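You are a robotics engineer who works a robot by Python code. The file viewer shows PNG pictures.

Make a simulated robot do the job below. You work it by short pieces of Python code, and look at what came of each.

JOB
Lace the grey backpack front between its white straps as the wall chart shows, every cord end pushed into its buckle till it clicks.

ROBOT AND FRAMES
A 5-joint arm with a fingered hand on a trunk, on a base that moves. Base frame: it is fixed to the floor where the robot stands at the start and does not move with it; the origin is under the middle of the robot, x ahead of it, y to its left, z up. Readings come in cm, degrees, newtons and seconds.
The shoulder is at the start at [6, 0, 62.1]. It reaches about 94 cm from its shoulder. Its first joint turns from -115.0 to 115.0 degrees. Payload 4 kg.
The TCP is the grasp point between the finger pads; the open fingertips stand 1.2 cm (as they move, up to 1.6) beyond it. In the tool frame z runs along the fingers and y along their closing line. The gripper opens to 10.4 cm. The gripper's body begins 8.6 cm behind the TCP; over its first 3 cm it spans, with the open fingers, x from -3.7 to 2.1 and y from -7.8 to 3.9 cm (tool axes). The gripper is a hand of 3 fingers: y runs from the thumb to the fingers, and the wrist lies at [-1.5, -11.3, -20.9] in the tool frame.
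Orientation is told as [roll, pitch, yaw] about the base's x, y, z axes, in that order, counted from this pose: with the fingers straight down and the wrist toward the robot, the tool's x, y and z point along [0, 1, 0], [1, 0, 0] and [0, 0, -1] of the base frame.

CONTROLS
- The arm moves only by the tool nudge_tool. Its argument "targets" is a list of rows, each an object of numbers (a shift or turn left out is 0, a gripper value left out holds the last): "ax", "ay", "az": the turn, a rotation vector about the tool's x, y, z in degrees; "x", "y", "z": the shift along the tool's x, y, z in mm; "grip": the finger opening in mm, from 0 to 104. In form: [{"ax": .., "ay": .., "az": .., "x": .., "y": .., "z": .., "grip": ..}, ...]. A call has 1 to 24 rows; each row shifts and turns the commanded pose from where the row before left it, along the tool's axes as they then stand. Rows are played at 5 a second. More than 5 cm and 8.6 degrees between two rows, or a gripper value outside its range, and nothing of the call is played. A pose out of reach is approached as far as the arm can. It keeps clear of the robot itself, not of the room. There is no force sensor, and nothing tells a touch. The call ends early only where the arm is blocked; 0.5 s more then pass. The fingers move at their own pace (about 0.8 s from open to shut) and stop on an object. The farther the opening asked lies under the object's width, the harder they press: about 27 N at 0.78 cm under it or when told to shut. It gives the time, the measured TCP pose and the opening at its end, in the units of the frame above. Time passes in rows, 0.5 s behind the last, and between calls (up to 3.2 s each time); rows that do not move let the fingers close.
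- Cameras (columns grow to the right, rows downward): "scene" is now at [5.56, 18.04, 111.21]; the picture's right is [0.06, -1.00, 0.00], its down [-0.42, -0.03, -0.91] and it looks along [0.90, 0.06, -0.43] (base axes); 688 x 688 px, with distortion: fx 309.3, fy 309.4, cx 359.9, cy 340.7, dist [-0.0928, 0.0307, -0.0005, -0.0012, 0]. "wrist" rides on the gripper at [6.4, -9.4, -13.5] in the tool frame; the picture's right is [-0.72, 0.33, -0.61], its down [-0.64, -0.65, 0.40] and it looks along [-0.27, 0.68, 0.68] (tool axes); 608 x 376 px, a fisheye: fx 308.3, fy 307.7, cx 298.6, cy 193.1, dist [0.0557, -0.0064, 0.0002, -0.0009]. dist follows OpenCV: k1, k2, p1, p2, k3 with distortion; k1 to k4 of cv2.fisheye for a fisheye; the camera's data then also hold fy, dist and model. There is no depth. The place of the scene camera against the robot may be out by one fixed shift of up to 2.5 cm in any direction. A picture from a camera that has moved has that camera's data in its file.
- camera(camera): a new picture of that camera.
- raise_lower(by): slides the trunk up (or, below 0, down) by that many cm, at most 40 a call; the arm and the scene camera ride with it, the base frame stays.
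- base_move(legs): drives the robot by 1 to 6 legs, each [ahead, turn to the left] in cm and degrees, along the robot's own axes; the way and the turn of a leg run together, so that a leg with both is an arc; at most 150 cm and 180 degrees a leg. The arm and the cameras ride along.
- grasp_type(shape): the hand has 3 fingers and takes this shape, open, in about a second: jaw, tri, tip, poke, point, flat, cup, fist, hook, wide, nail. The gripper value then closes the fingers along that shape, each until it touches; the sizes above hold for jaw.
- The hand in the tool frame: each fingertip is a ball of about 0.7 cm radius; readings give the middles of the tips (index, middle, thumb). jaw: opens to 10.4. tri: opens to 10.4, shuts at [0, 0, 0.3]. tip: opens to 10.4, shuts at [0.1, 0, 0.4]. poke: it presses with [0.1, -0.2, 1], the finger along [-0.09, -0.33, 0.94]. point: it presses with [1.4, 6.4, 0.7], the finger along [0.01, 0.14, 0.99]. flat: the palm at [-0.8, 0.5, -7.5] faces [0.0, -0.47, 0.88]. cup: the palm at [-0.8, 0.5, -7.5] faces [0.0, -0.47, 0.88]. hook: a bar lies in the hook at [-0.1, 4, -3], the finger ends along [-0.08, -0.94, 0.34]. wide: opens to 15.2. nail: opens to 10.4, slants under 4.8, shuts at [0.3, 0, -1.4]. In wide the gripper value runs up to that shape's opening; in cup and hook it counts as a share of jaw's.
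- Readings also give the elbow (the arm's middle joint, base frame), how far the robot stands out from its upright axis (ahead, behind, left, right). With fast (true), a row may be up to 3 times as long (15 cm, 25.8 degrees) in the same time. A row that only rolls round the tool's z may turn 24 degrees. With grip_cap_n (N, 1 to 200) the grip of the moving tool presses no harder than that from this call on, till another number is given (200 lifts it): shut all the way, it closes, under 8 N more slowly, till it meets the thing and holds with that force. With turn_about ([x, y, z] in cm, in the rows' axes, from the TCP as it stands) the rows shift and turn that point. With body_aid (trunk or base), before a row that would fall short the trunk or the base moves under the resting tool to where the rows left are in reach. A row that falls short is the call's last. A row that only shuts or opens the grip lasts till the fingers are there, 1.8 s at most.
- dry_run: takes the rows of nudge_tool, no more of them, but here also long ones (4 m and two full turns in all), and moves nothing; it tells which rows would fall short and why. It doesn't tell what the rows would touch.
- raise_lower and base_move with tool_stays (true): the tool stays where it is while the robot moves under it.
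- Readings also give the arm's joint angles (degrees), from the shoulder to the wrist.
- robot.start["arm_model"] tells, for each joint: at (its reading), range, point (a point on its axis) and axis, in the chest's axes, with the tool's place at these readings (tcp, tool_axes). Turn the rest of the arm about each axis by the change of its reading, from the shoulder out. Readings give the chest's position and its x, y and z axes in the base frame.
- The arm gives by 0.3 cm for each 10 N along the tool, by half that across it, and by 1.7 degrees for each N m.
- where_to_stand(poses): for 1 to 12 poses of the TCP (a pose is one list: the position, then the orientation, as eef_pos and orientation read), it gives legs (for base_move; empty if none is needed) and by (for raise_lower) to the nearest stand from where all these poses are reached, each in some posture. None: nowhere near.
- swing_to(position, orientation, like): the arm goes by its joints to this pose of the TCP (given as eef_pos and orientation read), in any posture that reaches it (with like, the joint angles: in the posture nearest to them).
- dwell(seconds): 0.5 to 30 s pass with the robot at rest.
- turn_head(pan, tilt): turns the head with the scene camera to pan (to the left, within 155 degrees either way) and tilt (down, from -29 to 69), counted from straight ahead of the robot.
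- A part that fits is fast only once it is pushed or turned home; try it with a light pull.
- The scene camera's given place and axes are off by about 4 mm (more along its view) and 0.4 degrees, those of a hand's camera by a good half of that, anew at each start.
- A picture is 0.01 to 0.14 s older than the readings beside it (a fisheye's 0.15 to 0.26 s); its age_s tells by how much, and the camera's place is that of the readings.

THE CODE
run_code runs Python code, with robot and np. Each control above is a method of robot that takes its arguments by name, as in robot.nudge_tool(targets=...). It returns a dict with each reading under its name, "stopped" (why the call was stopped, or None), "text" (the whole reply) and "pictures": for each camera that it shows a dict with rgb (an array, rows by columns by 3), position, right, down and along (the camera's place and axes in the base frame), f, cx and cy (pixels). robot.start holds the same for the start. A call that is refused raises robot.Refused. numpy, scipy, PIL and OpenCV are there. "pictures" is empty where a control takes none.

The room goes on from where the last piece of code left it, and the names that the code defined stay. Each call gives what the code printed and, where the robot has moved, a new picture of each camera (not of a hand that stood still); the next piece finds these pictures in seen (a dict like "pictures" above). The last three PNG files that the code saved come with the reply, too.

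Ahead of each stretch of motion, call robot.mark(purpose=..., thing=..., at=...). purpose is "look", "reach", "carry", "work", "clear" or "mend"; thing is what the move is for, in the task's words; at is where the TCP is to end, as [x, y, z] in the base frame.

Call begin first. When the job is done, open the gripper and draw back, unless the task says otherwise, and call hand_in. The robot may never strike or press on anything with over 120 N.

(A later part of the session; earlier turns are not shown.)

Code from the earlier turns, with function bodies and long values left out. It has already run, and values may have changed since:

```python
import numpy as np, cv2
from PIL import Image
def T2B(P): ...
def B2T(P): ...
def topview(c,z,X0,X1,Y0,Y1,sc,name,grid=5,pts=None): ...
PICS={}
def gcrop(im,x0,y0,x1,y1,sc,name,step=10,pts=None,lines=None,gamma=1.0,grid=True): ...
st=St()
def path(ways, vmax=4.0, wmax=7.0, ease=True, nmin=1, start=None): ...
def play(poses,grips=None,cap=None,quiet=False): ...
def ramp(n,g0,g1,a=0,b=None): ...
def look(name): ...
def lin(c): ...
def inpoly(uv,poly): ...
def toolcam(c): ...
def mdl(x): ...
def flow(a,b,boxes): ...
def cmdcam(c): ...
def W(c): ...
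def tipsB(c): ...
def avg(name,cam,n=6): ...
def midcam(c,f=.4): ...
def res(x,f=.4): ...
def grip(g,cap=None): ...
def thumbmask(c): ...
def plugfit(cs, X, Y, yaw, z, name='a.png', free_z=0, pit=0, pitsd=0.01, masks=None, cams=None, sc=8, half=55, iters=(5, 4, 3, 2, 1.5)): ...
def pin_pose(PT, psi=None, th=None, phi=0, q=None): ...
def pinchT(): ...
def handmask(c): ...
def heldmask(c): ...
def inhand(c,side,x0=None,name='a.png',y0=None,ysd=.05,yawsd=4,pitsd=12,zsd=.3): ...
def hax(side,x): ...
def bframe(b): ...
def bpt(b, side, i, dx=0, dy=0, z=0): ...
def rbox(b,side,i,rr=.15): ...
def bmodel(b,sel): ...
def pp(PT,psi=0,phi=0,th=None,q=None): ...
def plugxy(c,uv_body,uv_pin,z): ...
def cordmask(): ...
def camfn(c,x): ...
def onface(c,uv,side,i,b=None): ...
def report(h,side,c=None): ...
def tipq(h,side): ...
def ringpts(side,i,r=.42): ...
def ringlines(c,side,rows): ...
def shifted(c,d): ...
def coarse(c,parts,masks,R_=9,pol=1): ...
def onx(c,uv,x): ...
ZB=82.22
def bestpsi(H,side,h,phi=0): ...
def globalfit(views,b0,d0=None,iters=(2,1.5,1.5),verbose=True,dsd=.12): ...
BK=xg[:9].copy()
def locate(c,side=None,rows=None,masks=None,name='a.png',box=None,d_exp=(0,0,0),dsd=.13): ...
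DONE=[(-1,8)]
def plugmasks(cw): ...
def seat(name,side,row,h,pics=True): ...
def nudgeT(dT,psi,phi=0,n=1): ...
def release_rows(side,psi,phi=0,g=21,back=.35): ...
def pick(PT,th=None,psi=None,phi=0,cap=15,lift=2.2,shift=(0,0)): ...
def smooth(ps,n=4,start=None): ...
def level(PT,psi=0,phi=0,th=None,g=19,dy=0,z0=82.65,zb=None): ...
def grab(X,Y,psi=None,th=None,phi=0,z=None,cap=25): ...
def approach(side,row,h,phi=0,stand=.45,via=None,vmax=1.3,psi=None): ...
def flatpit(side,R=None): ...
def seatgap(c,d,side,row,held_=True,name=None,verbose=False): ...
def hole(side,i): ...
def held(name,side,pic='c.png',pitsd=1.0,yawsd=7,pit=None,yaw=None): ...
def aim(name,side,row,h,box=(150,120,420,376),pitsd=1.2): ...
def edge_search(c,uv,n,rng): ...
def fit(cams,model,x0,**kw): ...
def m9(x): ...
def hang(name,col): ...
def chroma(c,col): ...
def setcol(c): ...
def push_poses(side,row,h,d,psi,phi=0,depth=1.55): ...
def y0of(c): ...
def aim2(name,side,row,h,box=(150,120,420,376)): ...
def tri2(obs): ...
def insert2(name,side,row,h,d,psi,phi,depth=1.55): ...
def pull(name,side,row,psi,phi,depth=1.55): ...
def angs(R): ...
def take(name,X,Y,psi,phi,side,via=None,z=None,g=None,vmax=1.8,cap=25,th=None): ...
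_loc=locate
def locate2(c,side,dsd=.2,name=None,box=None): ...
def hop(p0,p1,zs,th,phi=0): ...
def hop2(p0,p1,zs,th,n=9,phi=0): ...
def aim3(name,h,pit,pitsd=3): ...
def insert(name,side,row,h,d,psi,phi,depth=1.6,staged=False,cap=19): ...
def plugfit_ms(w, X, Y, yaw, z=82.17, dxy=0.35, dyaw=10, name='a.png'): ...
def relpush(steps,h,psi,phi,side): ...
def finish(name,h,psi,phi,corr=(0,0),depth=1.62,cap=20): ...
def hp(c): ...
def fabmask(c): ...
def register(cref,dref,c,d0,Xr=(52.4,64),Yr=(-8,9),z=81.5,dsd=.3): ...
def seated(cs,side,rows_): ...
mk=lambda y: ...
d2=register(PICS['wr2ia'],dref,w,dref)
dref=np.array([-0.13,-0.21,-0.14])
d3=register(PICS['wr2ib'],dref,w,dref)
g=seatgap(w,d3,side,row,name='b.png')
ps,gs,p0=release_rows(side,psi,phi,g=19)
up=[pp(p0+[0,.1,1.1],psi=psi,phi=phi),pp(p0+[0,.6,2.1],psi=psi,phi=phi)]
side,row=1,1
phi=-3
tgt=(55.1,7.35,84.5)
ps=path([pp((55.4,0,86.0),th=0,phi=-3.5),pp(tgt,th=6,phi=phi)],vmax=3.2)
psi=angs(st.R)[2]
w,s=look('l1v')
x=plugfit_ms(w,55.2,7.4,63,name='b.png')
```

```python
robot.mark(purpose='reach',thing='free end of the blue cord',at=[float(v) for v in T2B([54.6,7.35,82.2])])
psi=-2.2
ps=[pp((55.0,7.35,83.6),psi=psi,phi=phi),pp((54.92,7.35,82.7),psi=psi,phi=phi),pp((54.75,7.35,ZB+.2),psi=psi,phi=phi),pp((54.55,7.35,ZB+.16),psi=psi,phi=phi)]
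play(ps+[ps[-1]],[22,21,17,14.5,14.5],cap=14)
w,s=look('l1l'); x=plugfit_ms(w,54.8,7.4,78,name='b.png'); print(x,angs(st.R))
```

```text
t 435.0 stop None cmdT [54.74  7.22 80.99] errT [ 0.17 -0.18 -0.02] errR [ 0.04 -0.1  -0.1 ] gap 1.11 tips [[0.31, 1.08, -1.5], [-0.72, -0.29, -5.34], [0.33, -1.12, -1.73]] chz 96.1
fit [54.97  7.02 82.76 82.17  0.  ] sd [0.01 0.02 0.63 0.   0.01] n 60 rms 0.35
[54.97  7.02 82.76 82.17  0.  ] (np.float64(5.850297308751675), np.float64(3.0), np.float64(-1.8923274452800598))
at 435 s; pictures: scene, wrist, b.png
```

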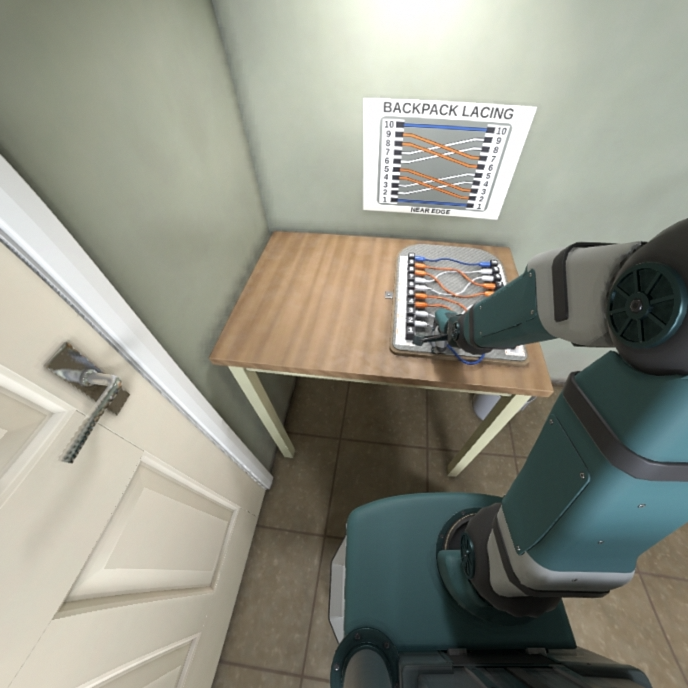

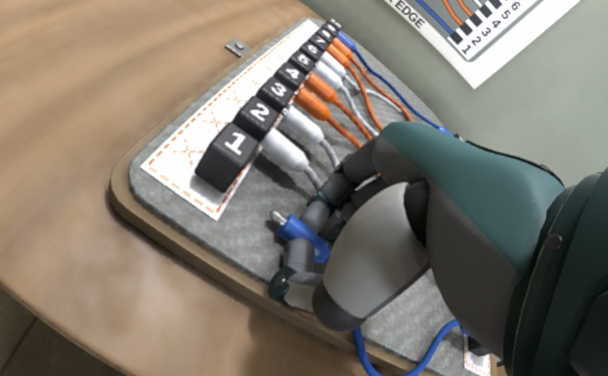

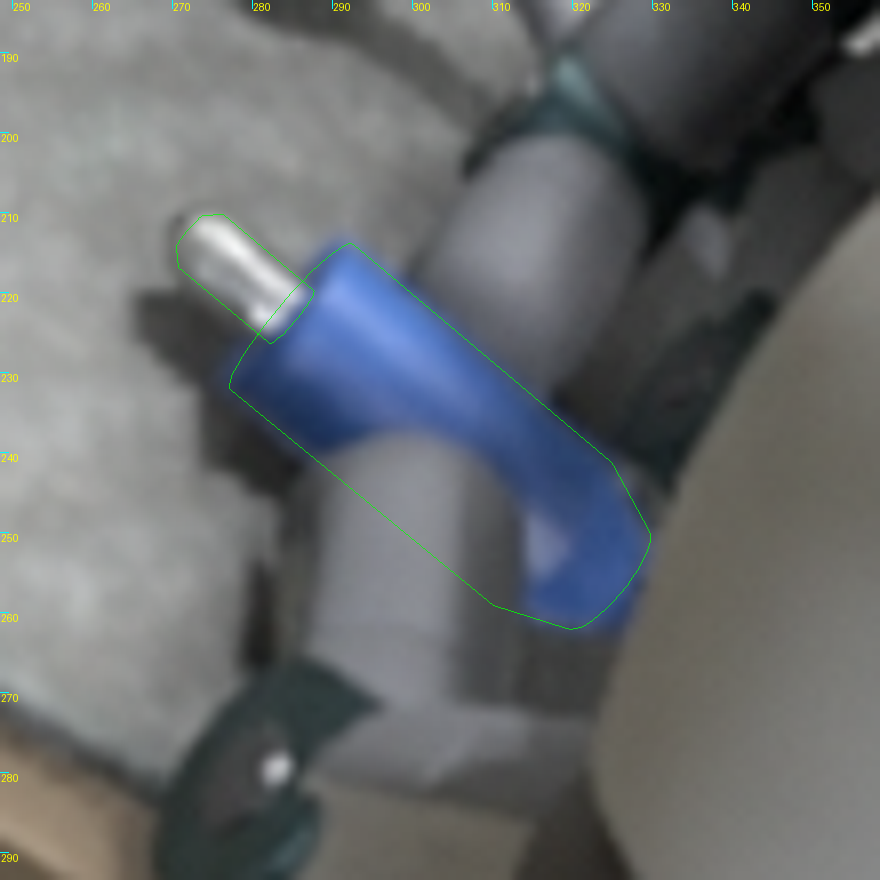

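```python
st.pit=flatpit(side)
h=inhand(w,side,[.1,0,-1.38,-4,st.pit],name='c.png',pitsd=2,yawsd=7,zsd=1,y0=y0of(w),ysd=.05); report(h,side); print(h,st.pit, bestpsi(hole(side,row),side,h,-4))
h2=inhand(w,side,h,name=None,pitsd=10,yawsd=10,zsd=1,y0=y0of(w),ysd=.3); print(h2)
for k in ('wl2h3','wl3h','wl4h2'):
    c=PICS[k]; print(k,c['tips'][[0,2]])
Image.fromarray(np.hstack([gcrop(c['rgb'],260,190,340,290,7,None,grid=False,gamma=.6) for c in (PICS['wl2h3'],w)])).save('a.png')
```

```text
fit [ 0.1   0.04 -1.48  4.7   5.01] sd [0.03 0.04 0.05 1.67 1.79] n 83 rms 0.37
centre [54.7   7.17 82.47] yaw 83.2 pitch 1.1 tip [54.98  9.56 82.52]
[ 0.1   0.04 -1.48  4.7   5.01] 5.8583540174854445 (np.float64(4.021992123963529), np.float64(1.4248911421447323))
fit [-0.03  0.24 -1.26  5.2   5.94] sd [0.05 0.08 0.09 3.47 4.14] n 82 rms 0.3
[-0.03  0.24 -1.26  5.2   5.94]
wl2h3 [[ 0.39  0.99 -1.53]
 [ 0.38 -1.12 -1.75]]
wl3h [[ 0.42  0.91 -1.5 ]
 [ 0.36 -1.31 -1.7 ]]
wl4h2 [[ 0.41  0.9  -1.39]
 [ 0.33 -1.33 -1.6 ]]
at 435 s; pictures: c.png, a.png
```

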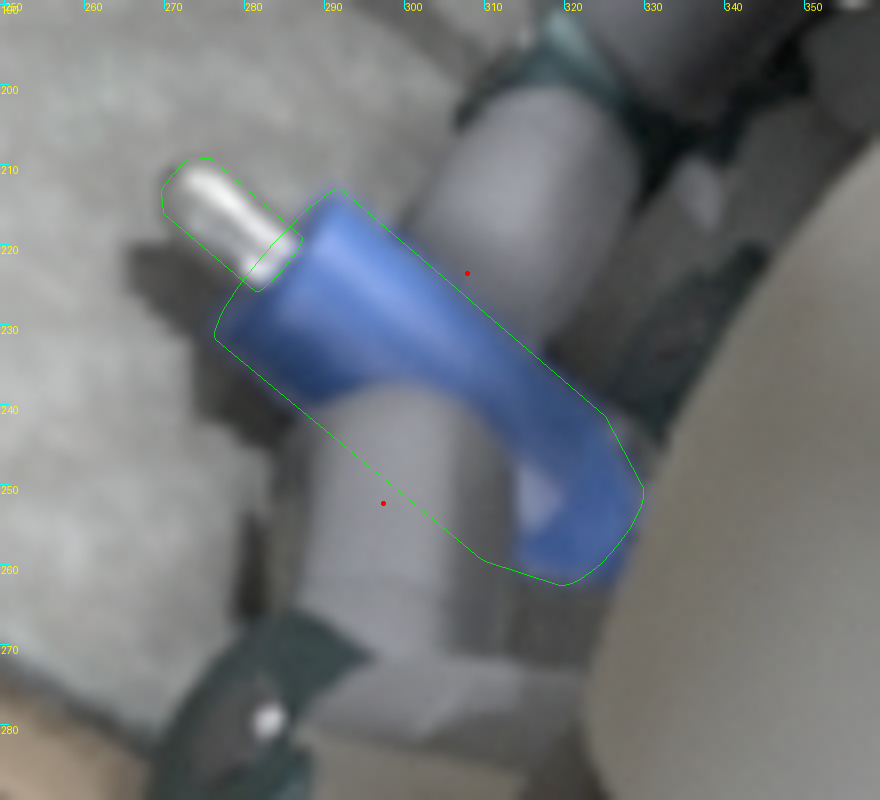

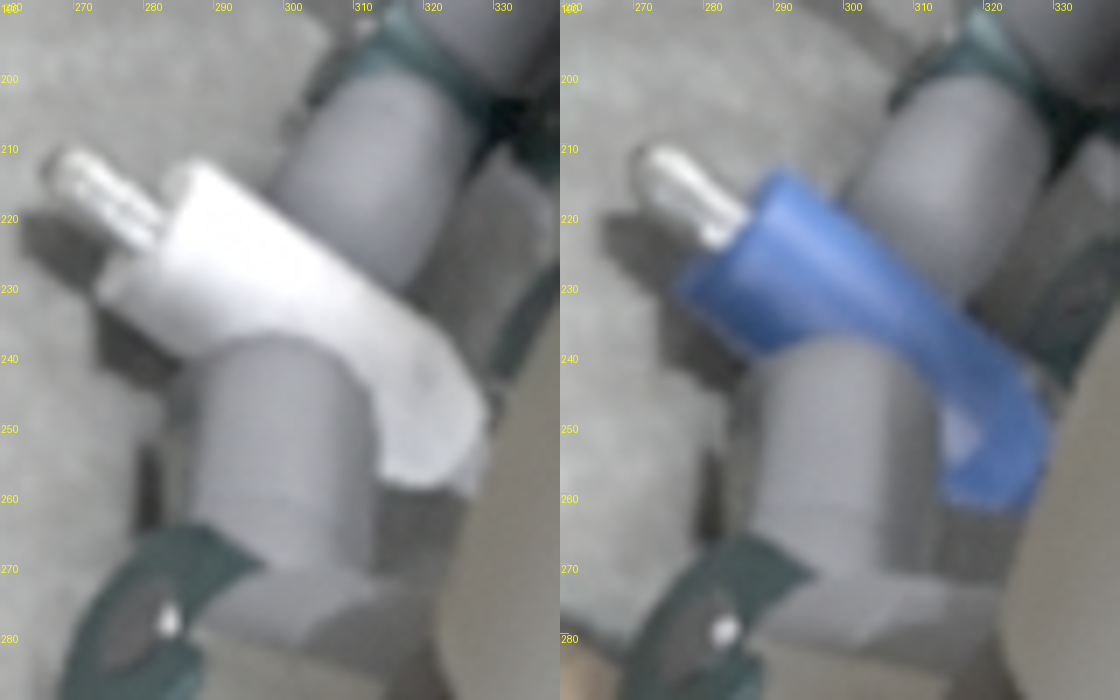

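```python
phi=-4; psi=2.0; H=hole(side,row); q=tipq(h,side); print(H)
robot.mark(purpose='carry',thing='blue cord end to buckle L1',at=[float(v) for v in T2B(H+[0,-2.8,0])])
t0=B2T(st.P+st.R@q)
ps=[(st.P,st.R),pp(t0+[.1,.3,.45],psi=-.5,phi=-3.5,q=q),pp(H+[-.15,-1.5,.12],psi=psi,phi=phi,q=q),pp(H+[0,-.95,.1],psi=psi,phi=phi,q=q),pp(H+[0,-.55,.1],psi=psi,phi=phi,q=q)]
play(ps,[0,None,None,None,None],cap=19)
h,d,h2=aim3('l1b',h,h[4]); print(h,h2,d,angs(st.R))
w=PICS['wl1b']; d_=locate2(w,side,name='a.png',box=(180,110,400,330))
```

```text
[55.57 12.09 83.06]
t 436.6 stop None cmdT [55.52  9.17 81.68] errT [ 0.12 -0.2  -0.04] errR [ 0.08  0.   -0.59] gap 0.7 tips [[0.3, 1.03, -1.33], [-0.88, -0.21, -5.85], [0.24, -0.99, -1.59]] chz 95.9
fit [-0.    0.07 -1.22  2.36  4.57] sd [0.03 0.05 0.05 2.16 2.39] n 85 rms 0.34
fit [-0.11  0.26 -1.01  0.88  3.71] sd [0.05 0.09 0.1  2.9  3.53] n 88 rms 0.29
offset [ 0.13 -0.12  0.24] sd [0.06 0.01 0.06] n 122 rms 0.43
tip-hole [ 0.14 -0.93  0.01] yaw err -0.3 pitch 0.2 [2.7 0.3]
tip-hole [ 0.28 -1.01 -0.16] yaw err 1.2 pitch 1.0 [2.2 2. ]
[-0.    0.07 -1.22  2.36  4.57] [-0.11  0.26 -1.01  0.88  3.71] [ 0.18 -0.3   0.16] (np.float64(4.612258165696946), np.float64(4.0), np.float64(2.32322068969178))
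offset [ 0.13 -0.12  0.24] sd [0.06 0.01 0.06] n 122 rms 0.43
at 437 s; pictures: scene, wrist, b.png, a.png
```

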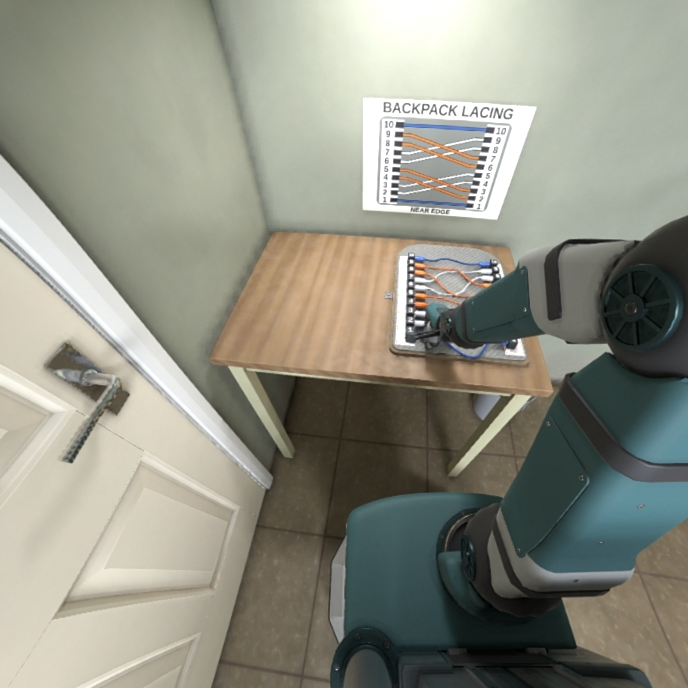

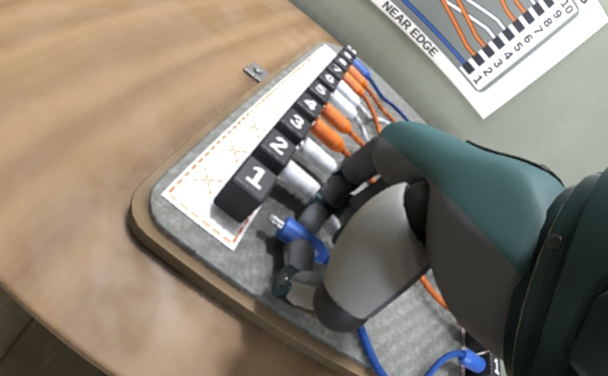

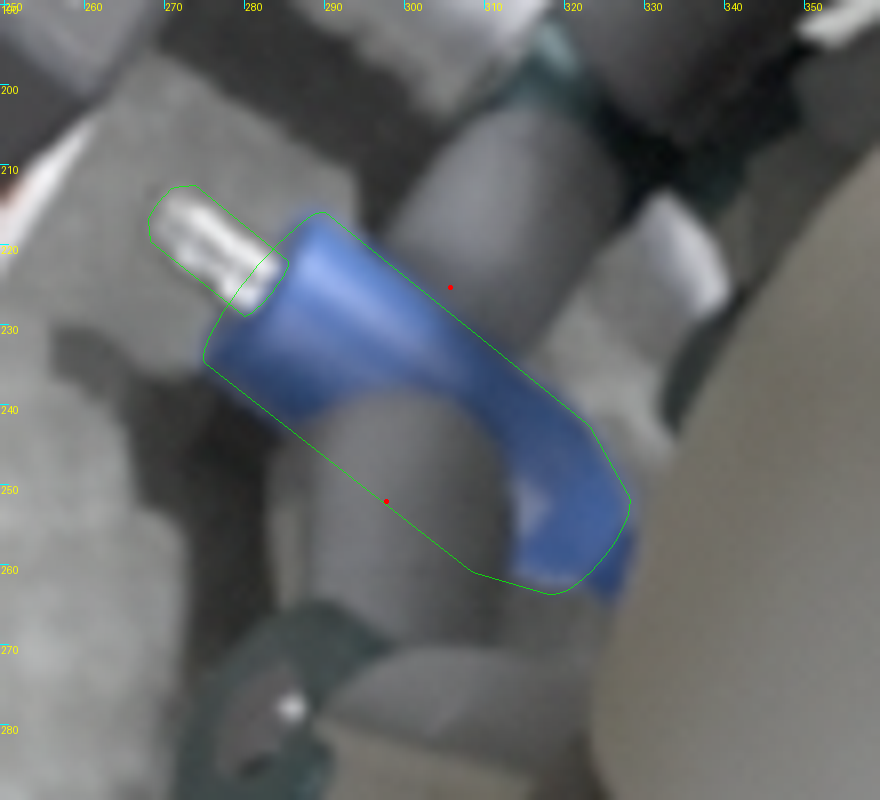

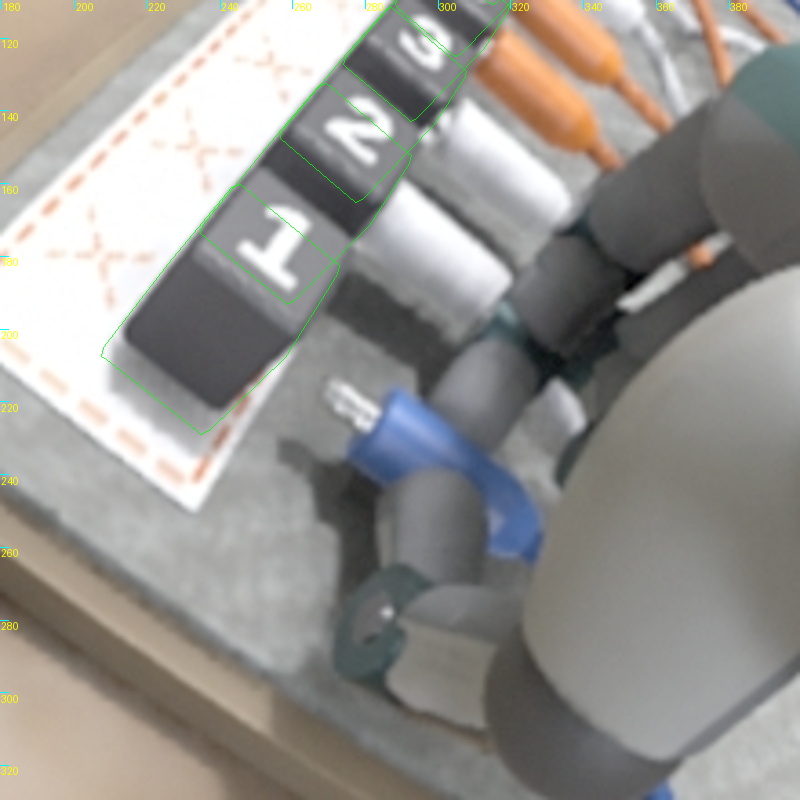

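```python
def locL(c,d0,name=None,box=(180,110,400,330),dsd=.15):
    # edge fit of the left buckles from a given start, without the coarse search
    global coarse
    old=coarse; coarse=lambda cw,parts,mk,R_=7:(np.zeros(2),np.array([260.,180.]))
    try:
        c2=dict(c); c2['Pc']=c['Pc']+T2B(d0); return np.array(d0)+_loc(c2,side=1,name=name,dsd=dsd,box=box)
    finally: coarse=old
e=B2T(w['Pm']-w['Pc']); d0=np.array([e[0]*.5,e[1]*.9,-.08]); 
dA=locL(w,d0,name='a.png'); print(d0,dA)
ck=PICS['wl2k']; dk=locate2(ck,1,name='b.png',box=(180,110,400,330)); cj=PICS['wl2j']; dj=locate2(cj,1); print(dk,dj)
Image.fromarray(np.hstack([gcrop(c['rgb'],230,150,340,290,5,None,grid=False,gamma=.6) for c in (cj,ck,w)])).save('c.png')
for hh in (h,h2): print(B2T(st.P+st.R@tipq(hh,side))+dA-H)
```

```text
offset [-0.1  -0.12 -0.07] sd [0.06 0.01 0.08] n 116 rms 0.23
[ 0.06 -0.18 -0.08] [-0.04 -0.3  -0.15]
offset [ 0.07 -0.27 -0.12] sd [0.03 0.01 0.06] n 196 rms 0.28
offset [ 0.04 -0.01 -0.1 ] sd [0.03 0.01 0.07] n 185 rms 0.23
[ 0.05 -0.29 -0.2 ] [ 0.13 -0.16 -0.18]
[-0.09 -0.92 -0.3 ]
[ 0.05 -1.   -0.48]
at 437 s; pictures: a.png, b.png, c.png
```

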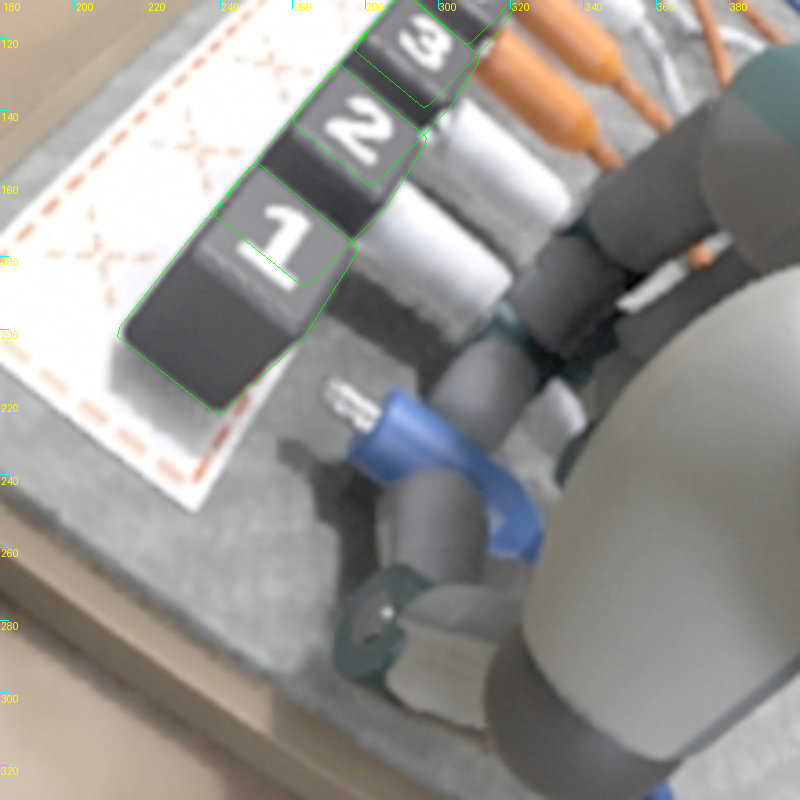

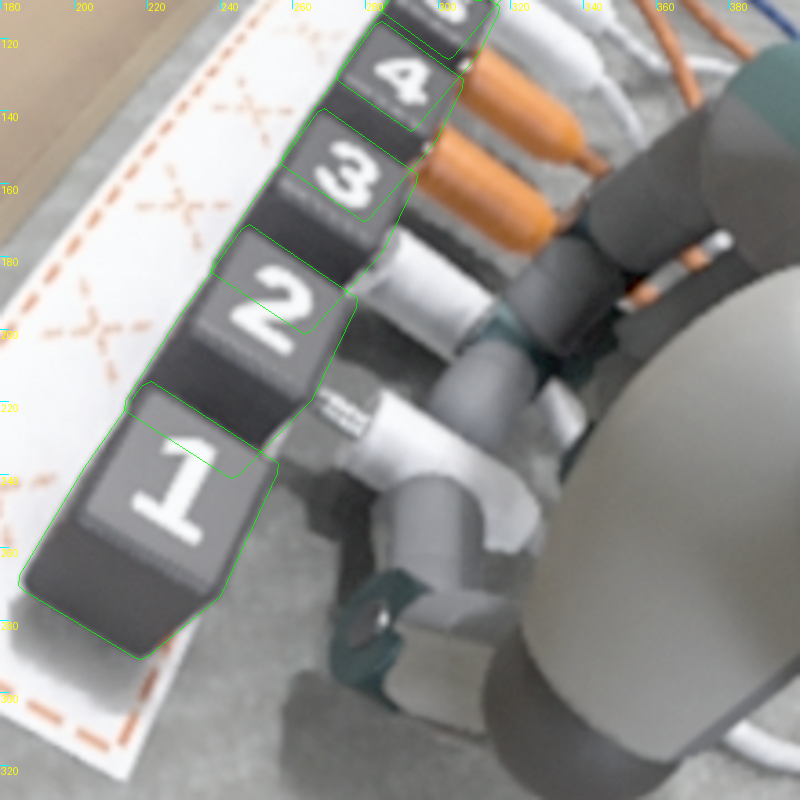

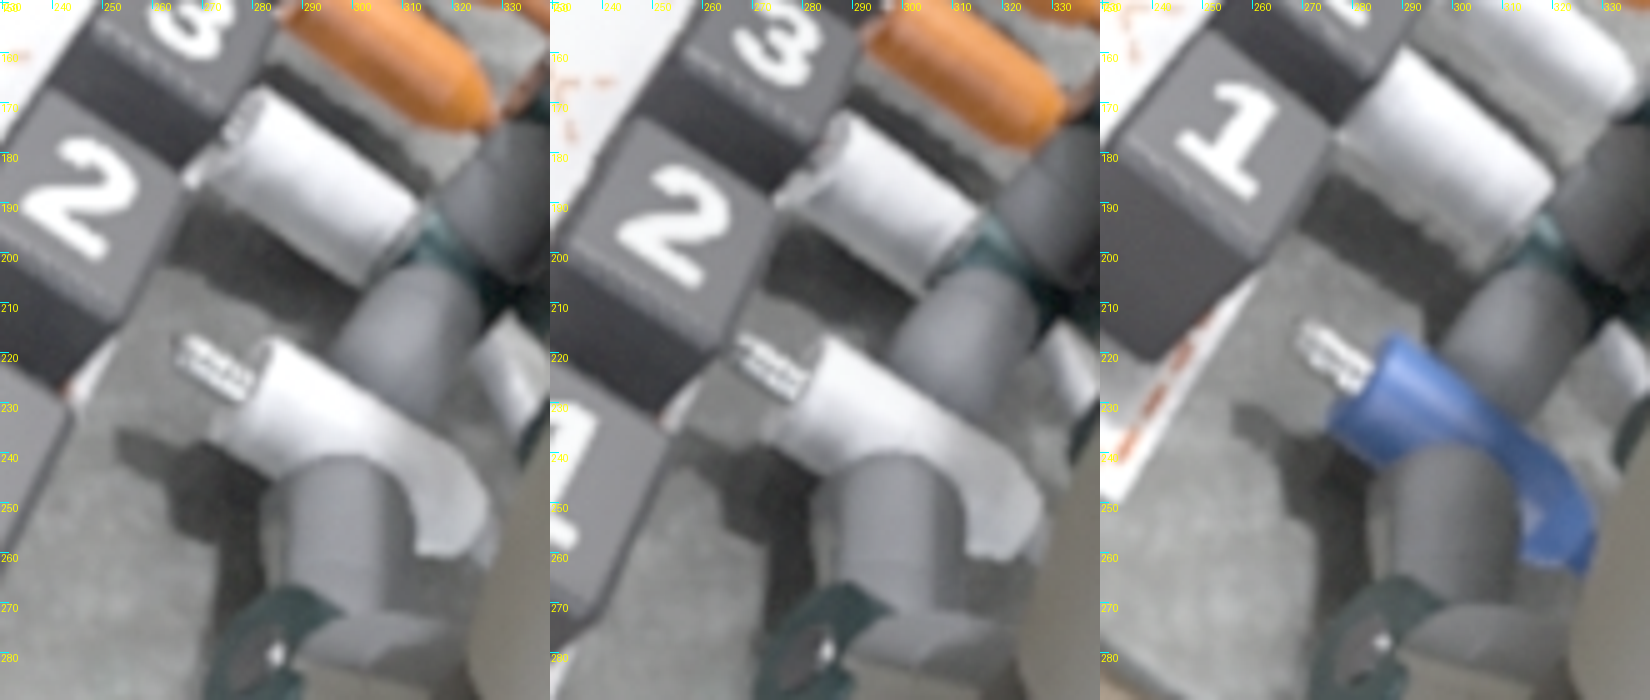

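```python
def g2(c,gam=.6):
    o=dict(c); o['rgb']=(255*(c['rgb']/255.)**gam).astype(np.uint8); return o
I1=topview(g2(shifted(W(ck),dk)),81.5,55.5,64.5,7,14,80,None,grid=1)
I2=topview(g2(shifted(W(w),dA)),81.5,55.5-3.216,64.5-3.216,7,14,80,None,grid=1)
Image.fromarray(np.hstack([np.array(I1)[:715,:555],np.array(I2)[:715,:555]])).save('a.png')
Image.fromarray(np.hstack([gcrop(c['rgb'],245,205,295,250,14,None,grid=True,step=5,gamma=.6) for c in (ck,w)])).save('b.png')
```

```text
at 437 s; pictures: a.png, b.png
```

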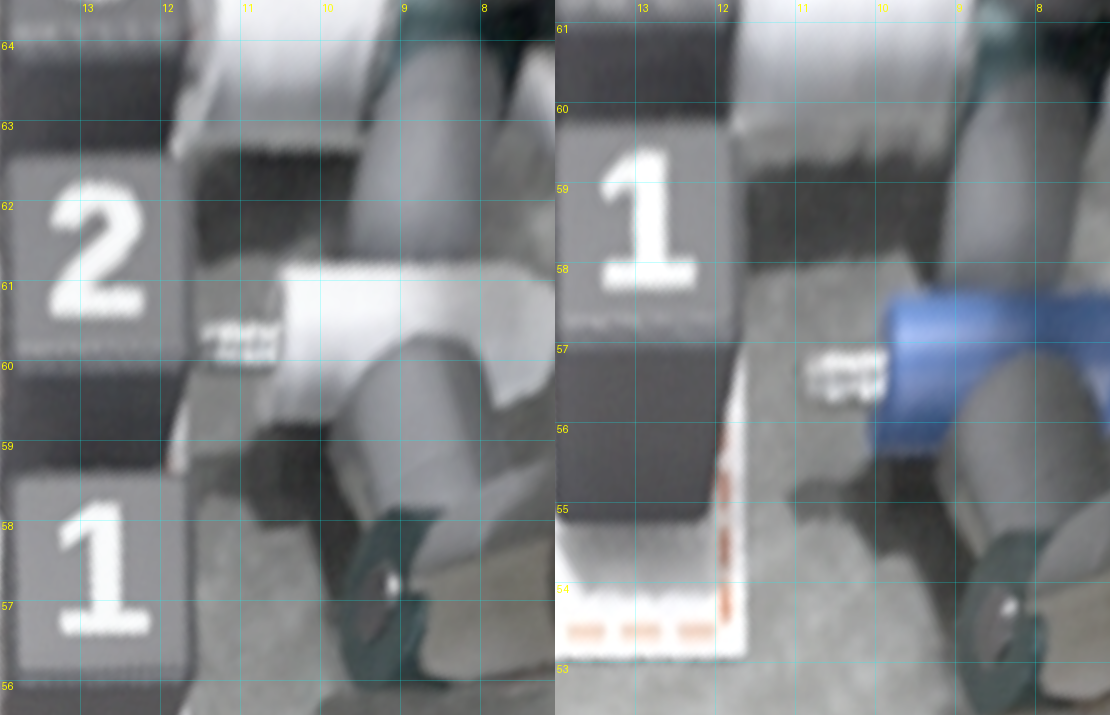

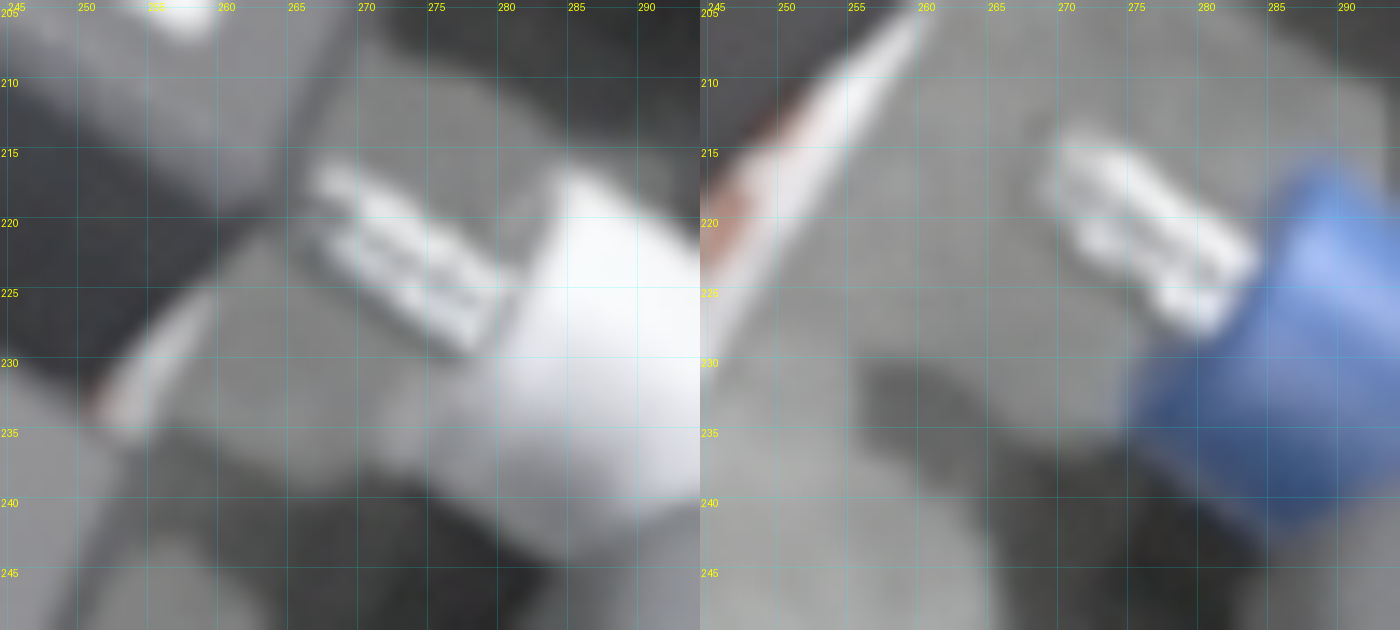

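```python
robot.mark(purpose='work',thing='blue cord end into buckle L1',at=[float(v) for v in T2B(H+[0,-1.2,0])])
play(relpush([[.26,.33,.08],[.29,.66,.08]],h,psi,phi,side),cap=20)
w,s=look('l1c'); e=B2T(w['Pm']-w['Pc']); d0=np.array([e[0]*.5,e[1]*.9-.08,-.12])
dA=locL(w,d0,name='b.png'); print(d0,dA)
h=inhand(w,side,h,name=None,pitsd=3,yawsd=8,zsd=1,y0=y0of(w)-.08); print(h,B2T(st.P+st.R@tipq(h,side))+dA-H)
I2=topview(g2(shifted(W(w),dA)),81.5,55.5-3.216,64.5-3.216,7,14,80,None,grid=1)
Image.fromarray(np.hstack([np.array(I1)[:715,:555],np.array(I2)[:715,:555]])).save('a.png')
```

```text
t 437.4 stop None cmdT [55.82  9.84 81.73] errT [-0.   -0.15  0.05] errR [-0.03 -0.2  -0.3 ] gap 0.71 tips [[0.38, 1.01, -1.47], [-0.88, -0.21, -5.85], [0.29, -1.09, -1.63]] chz 95.9
offset [-0.12 -0.05 -0.06] sd [0.06 0.01 0.08] n 123 rms 0.21
[-0.   -0.22 -0.12] [-0.12 -0.27 -0.18]
fit [ 0.07 -0.06 -1.32  1.39  3.1 ] sd [0.03 0.05 0.05 2.1  2.38] n 85 rms 0.32
[ 0.07 -0.06 -1.32  1.39  3.1 ] [-0.06 -0.17 -0.1 ]
at 437 s; pictures: scene, wrist, b.png, a.png
```

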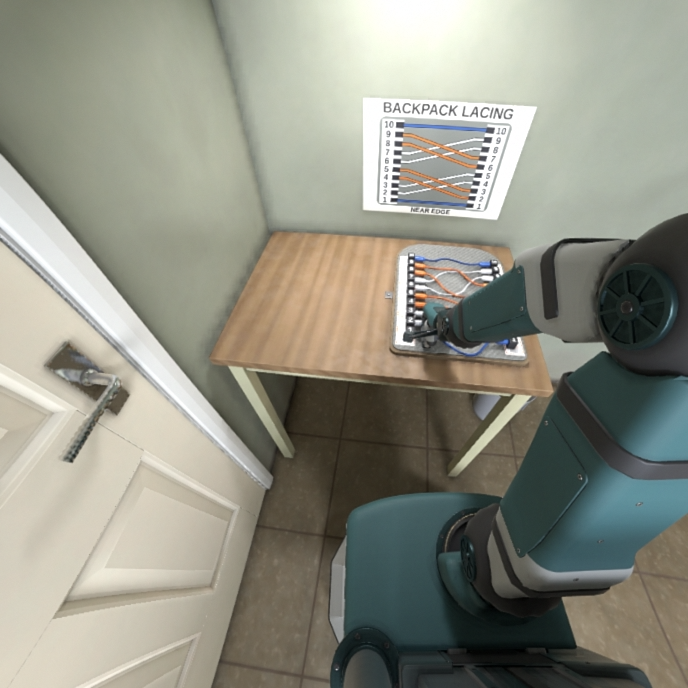

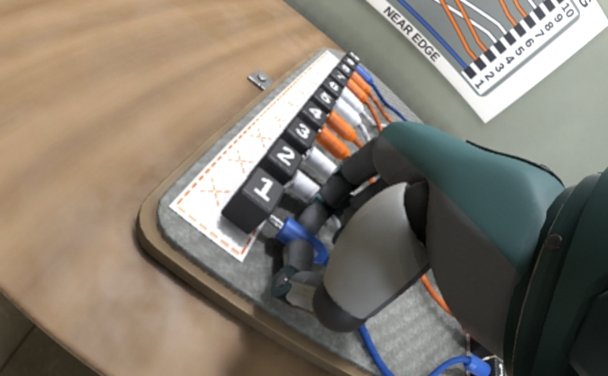

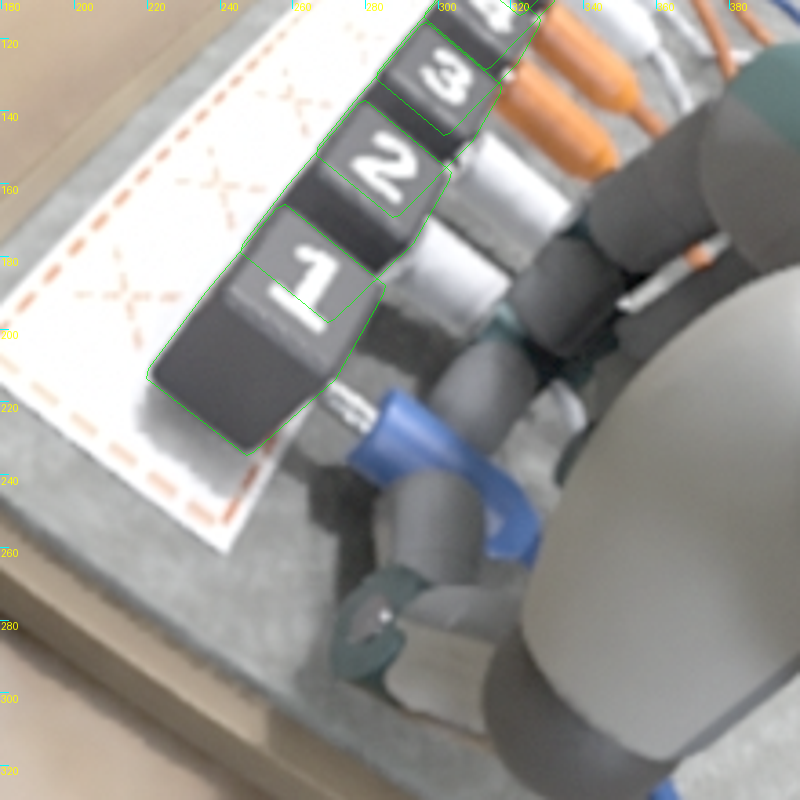

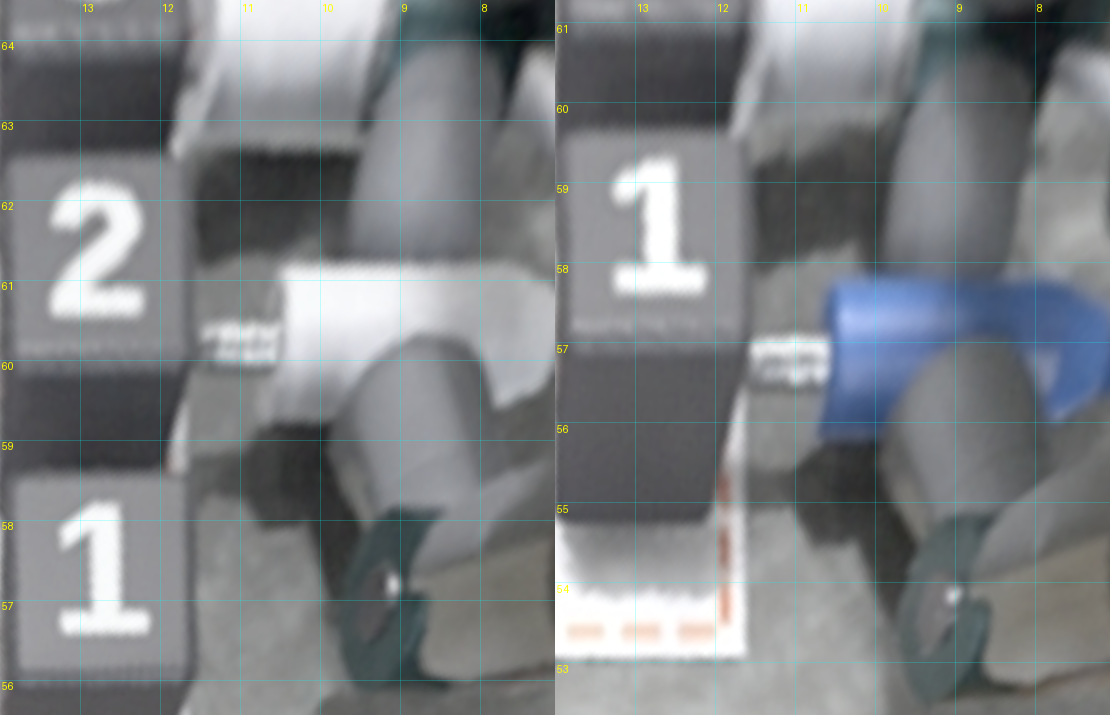

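```python
q=tipq(h,side); ax_=bframe(BK)@[0,side,0]; t0=B2T(st.P+st.R@q); y0=(t0-H)@ax_; cc=np.array([.11,0,.11]); print(y0)
mk=lambda y:pp(t0+ax_*(y-y0)+cc,psi=psi,phi=phi,q=q)
play([mk(y) for y in (y0+.08,y0+.4,.85)],cap=20)
w,_=look('l1im'); hm=inhand(w,side,h,name='c.png',pitsd=3,yawsd=6,zsd=1,y0=h[1])
e=B2T(w['Pm']-w['Pc']); dm=locL(w,np.array([e[0]*.5-.08,e[1]*.9-.08,-.14]),name='b.png')
print('tip',B2T(st.P+st.R@tipq(hm,side))+dm-H,'slip',(h[0]-hm[0])*side)
Image.fromarray(np.hstack([gcrop(c['rgb'],245,175,335,275,7,None,grid=False,gamma=.6) for c in (PICS['wl2nm'],w)])).save('a.png')
```

```text
0.09577726013550178
t 438.4 stop None cmdT [55.93 10.61 81.81] errT [-0.02 -0.41  0.25] errR [ 0.64 -0.48 -0.65] gap 0.7 tips [[0.44, 0.93, -1.5], [-0.88, -0.21, -5.85], [0.32, -1.14, -1.65]] chz 95.98
fit [-0.04 -0.03 -1.28  2.27  1.98] sd [0.03 0.04 0.05 2.06 2.31] n 79 rms 0.36
offset [ 0.04  0.01 -0.01] sd [0.06 0.01 0.08] n 151 rms 0.31
tip [0.19 0.3  0.04] slip 0.11527280727311835
at 438 s; pictures: scene, wrist, c.png, b.png, a.png
```

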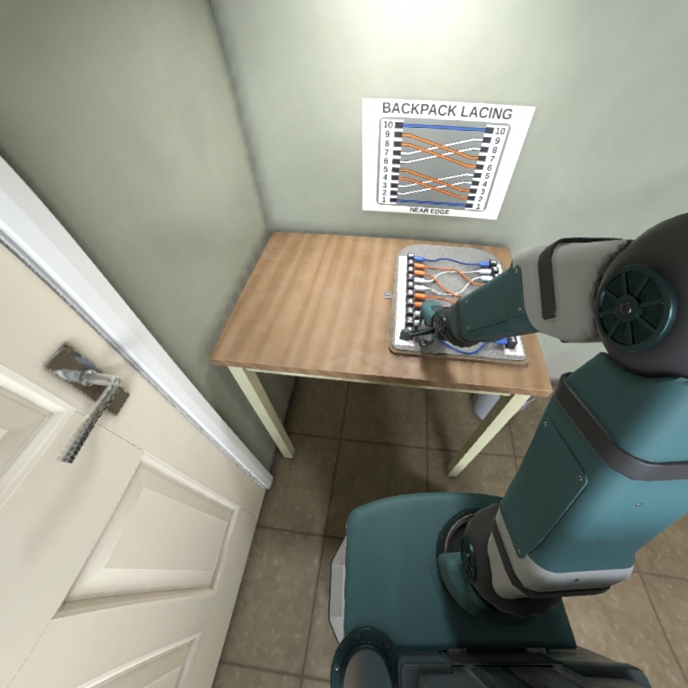

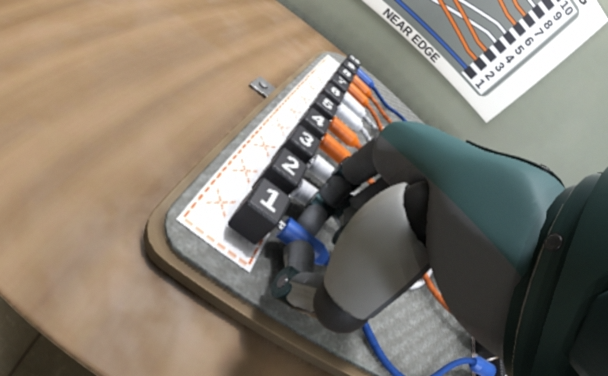

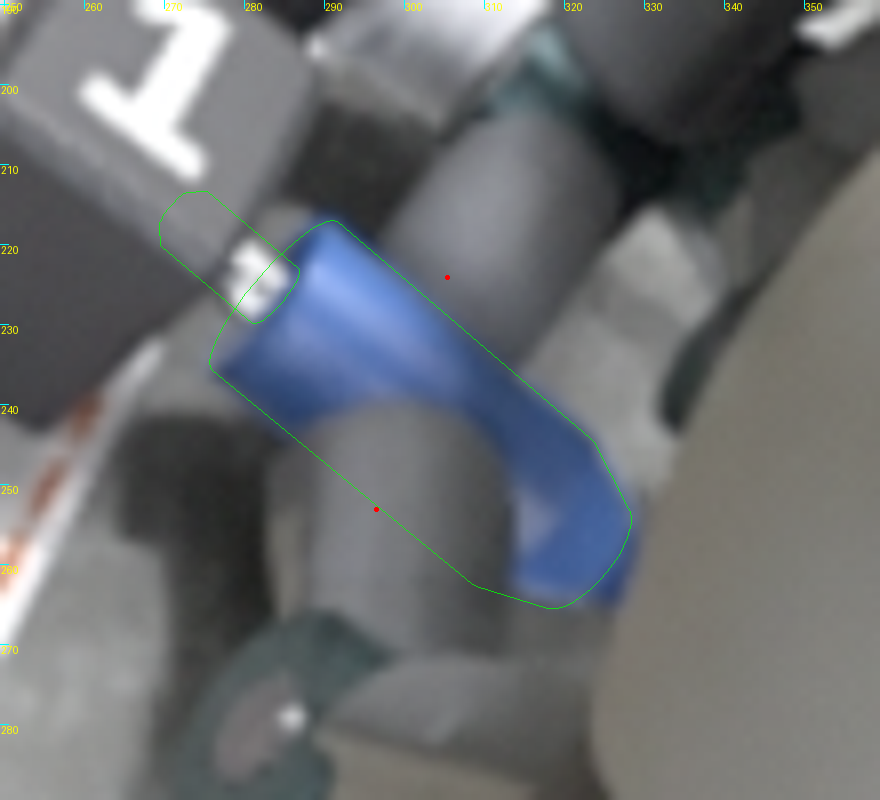

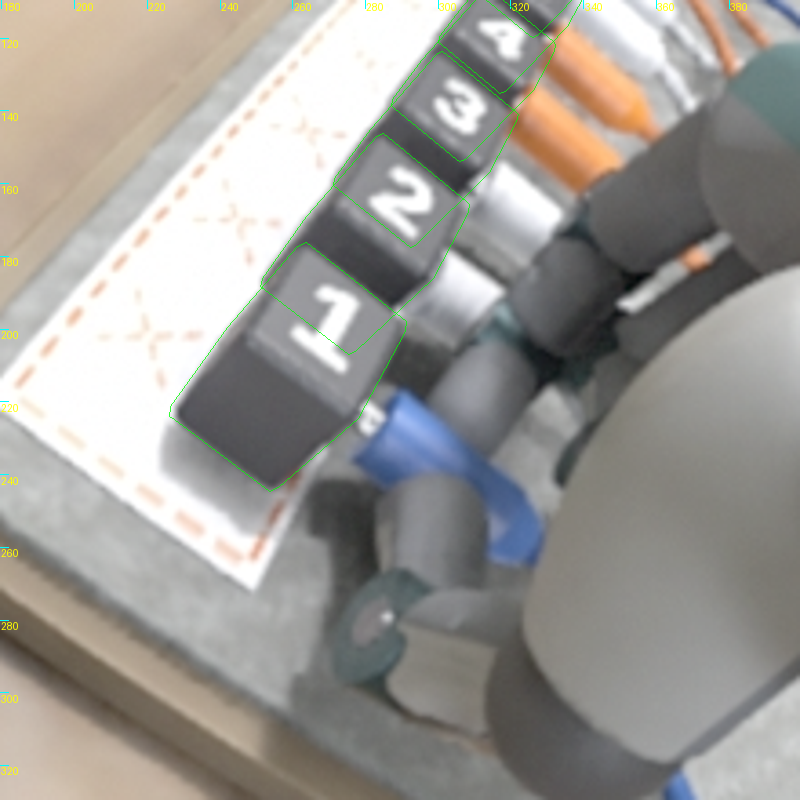

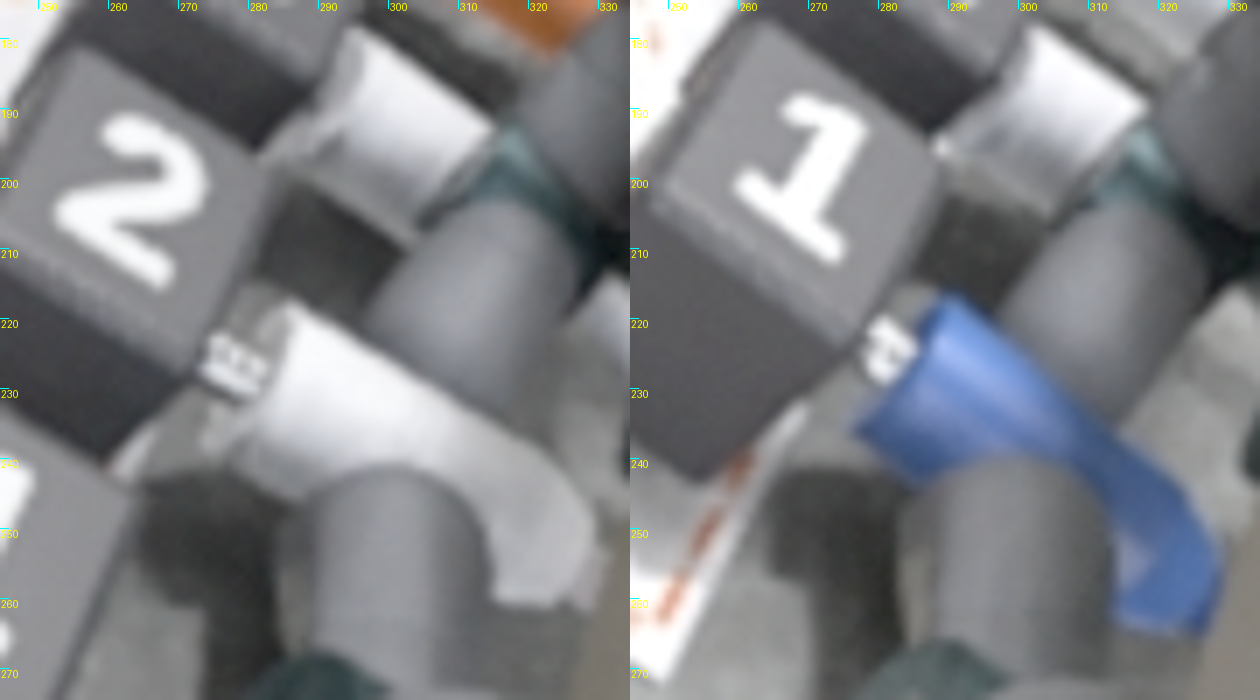

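```python
cc=np.array([.05,0,.08])
play([mk(y) for y in (1.15,1.45,1.72)],cap=20)
w,_=look('l1ia'); e=B2T(w['Pm']-w['Pc']); d2=locL(w,np.array([e[0]*.5-.08,e[1]*.9-.08,-.14]),name='c.png')
g=seatgap(w,d2,side,row,name='b.png'); print('gap',g,d2)
Image.fromarray(np.hstack([gcrop(c['rgb'],245,175,335,275,7,None,grid=False,gamma=.6) for c in (PICS['wl2na'],w)])).save('a.png')
```

```text
t 439.3 stop None cmdT [55.86 11.5  81.75] errT [-0.09 -0.74  0.2 ] errR [ 0.47 -0.79 -0.97] gap 0.66 tips [[0.47, 0.87, -1.4], [-0.88, -0.21, -5.85], [0.32, -1.14, -1.65]] chz 95.95
offset [ 0.12 -0.06  0.09] sd [0.06 0.02 0.09] n 157 rms 0.40
gap [0.02 0.03 0.02] [-0.   -0.81 -0.05]
at 439 s; pictures: scene, wrist, c.png, b.png, a.png
```

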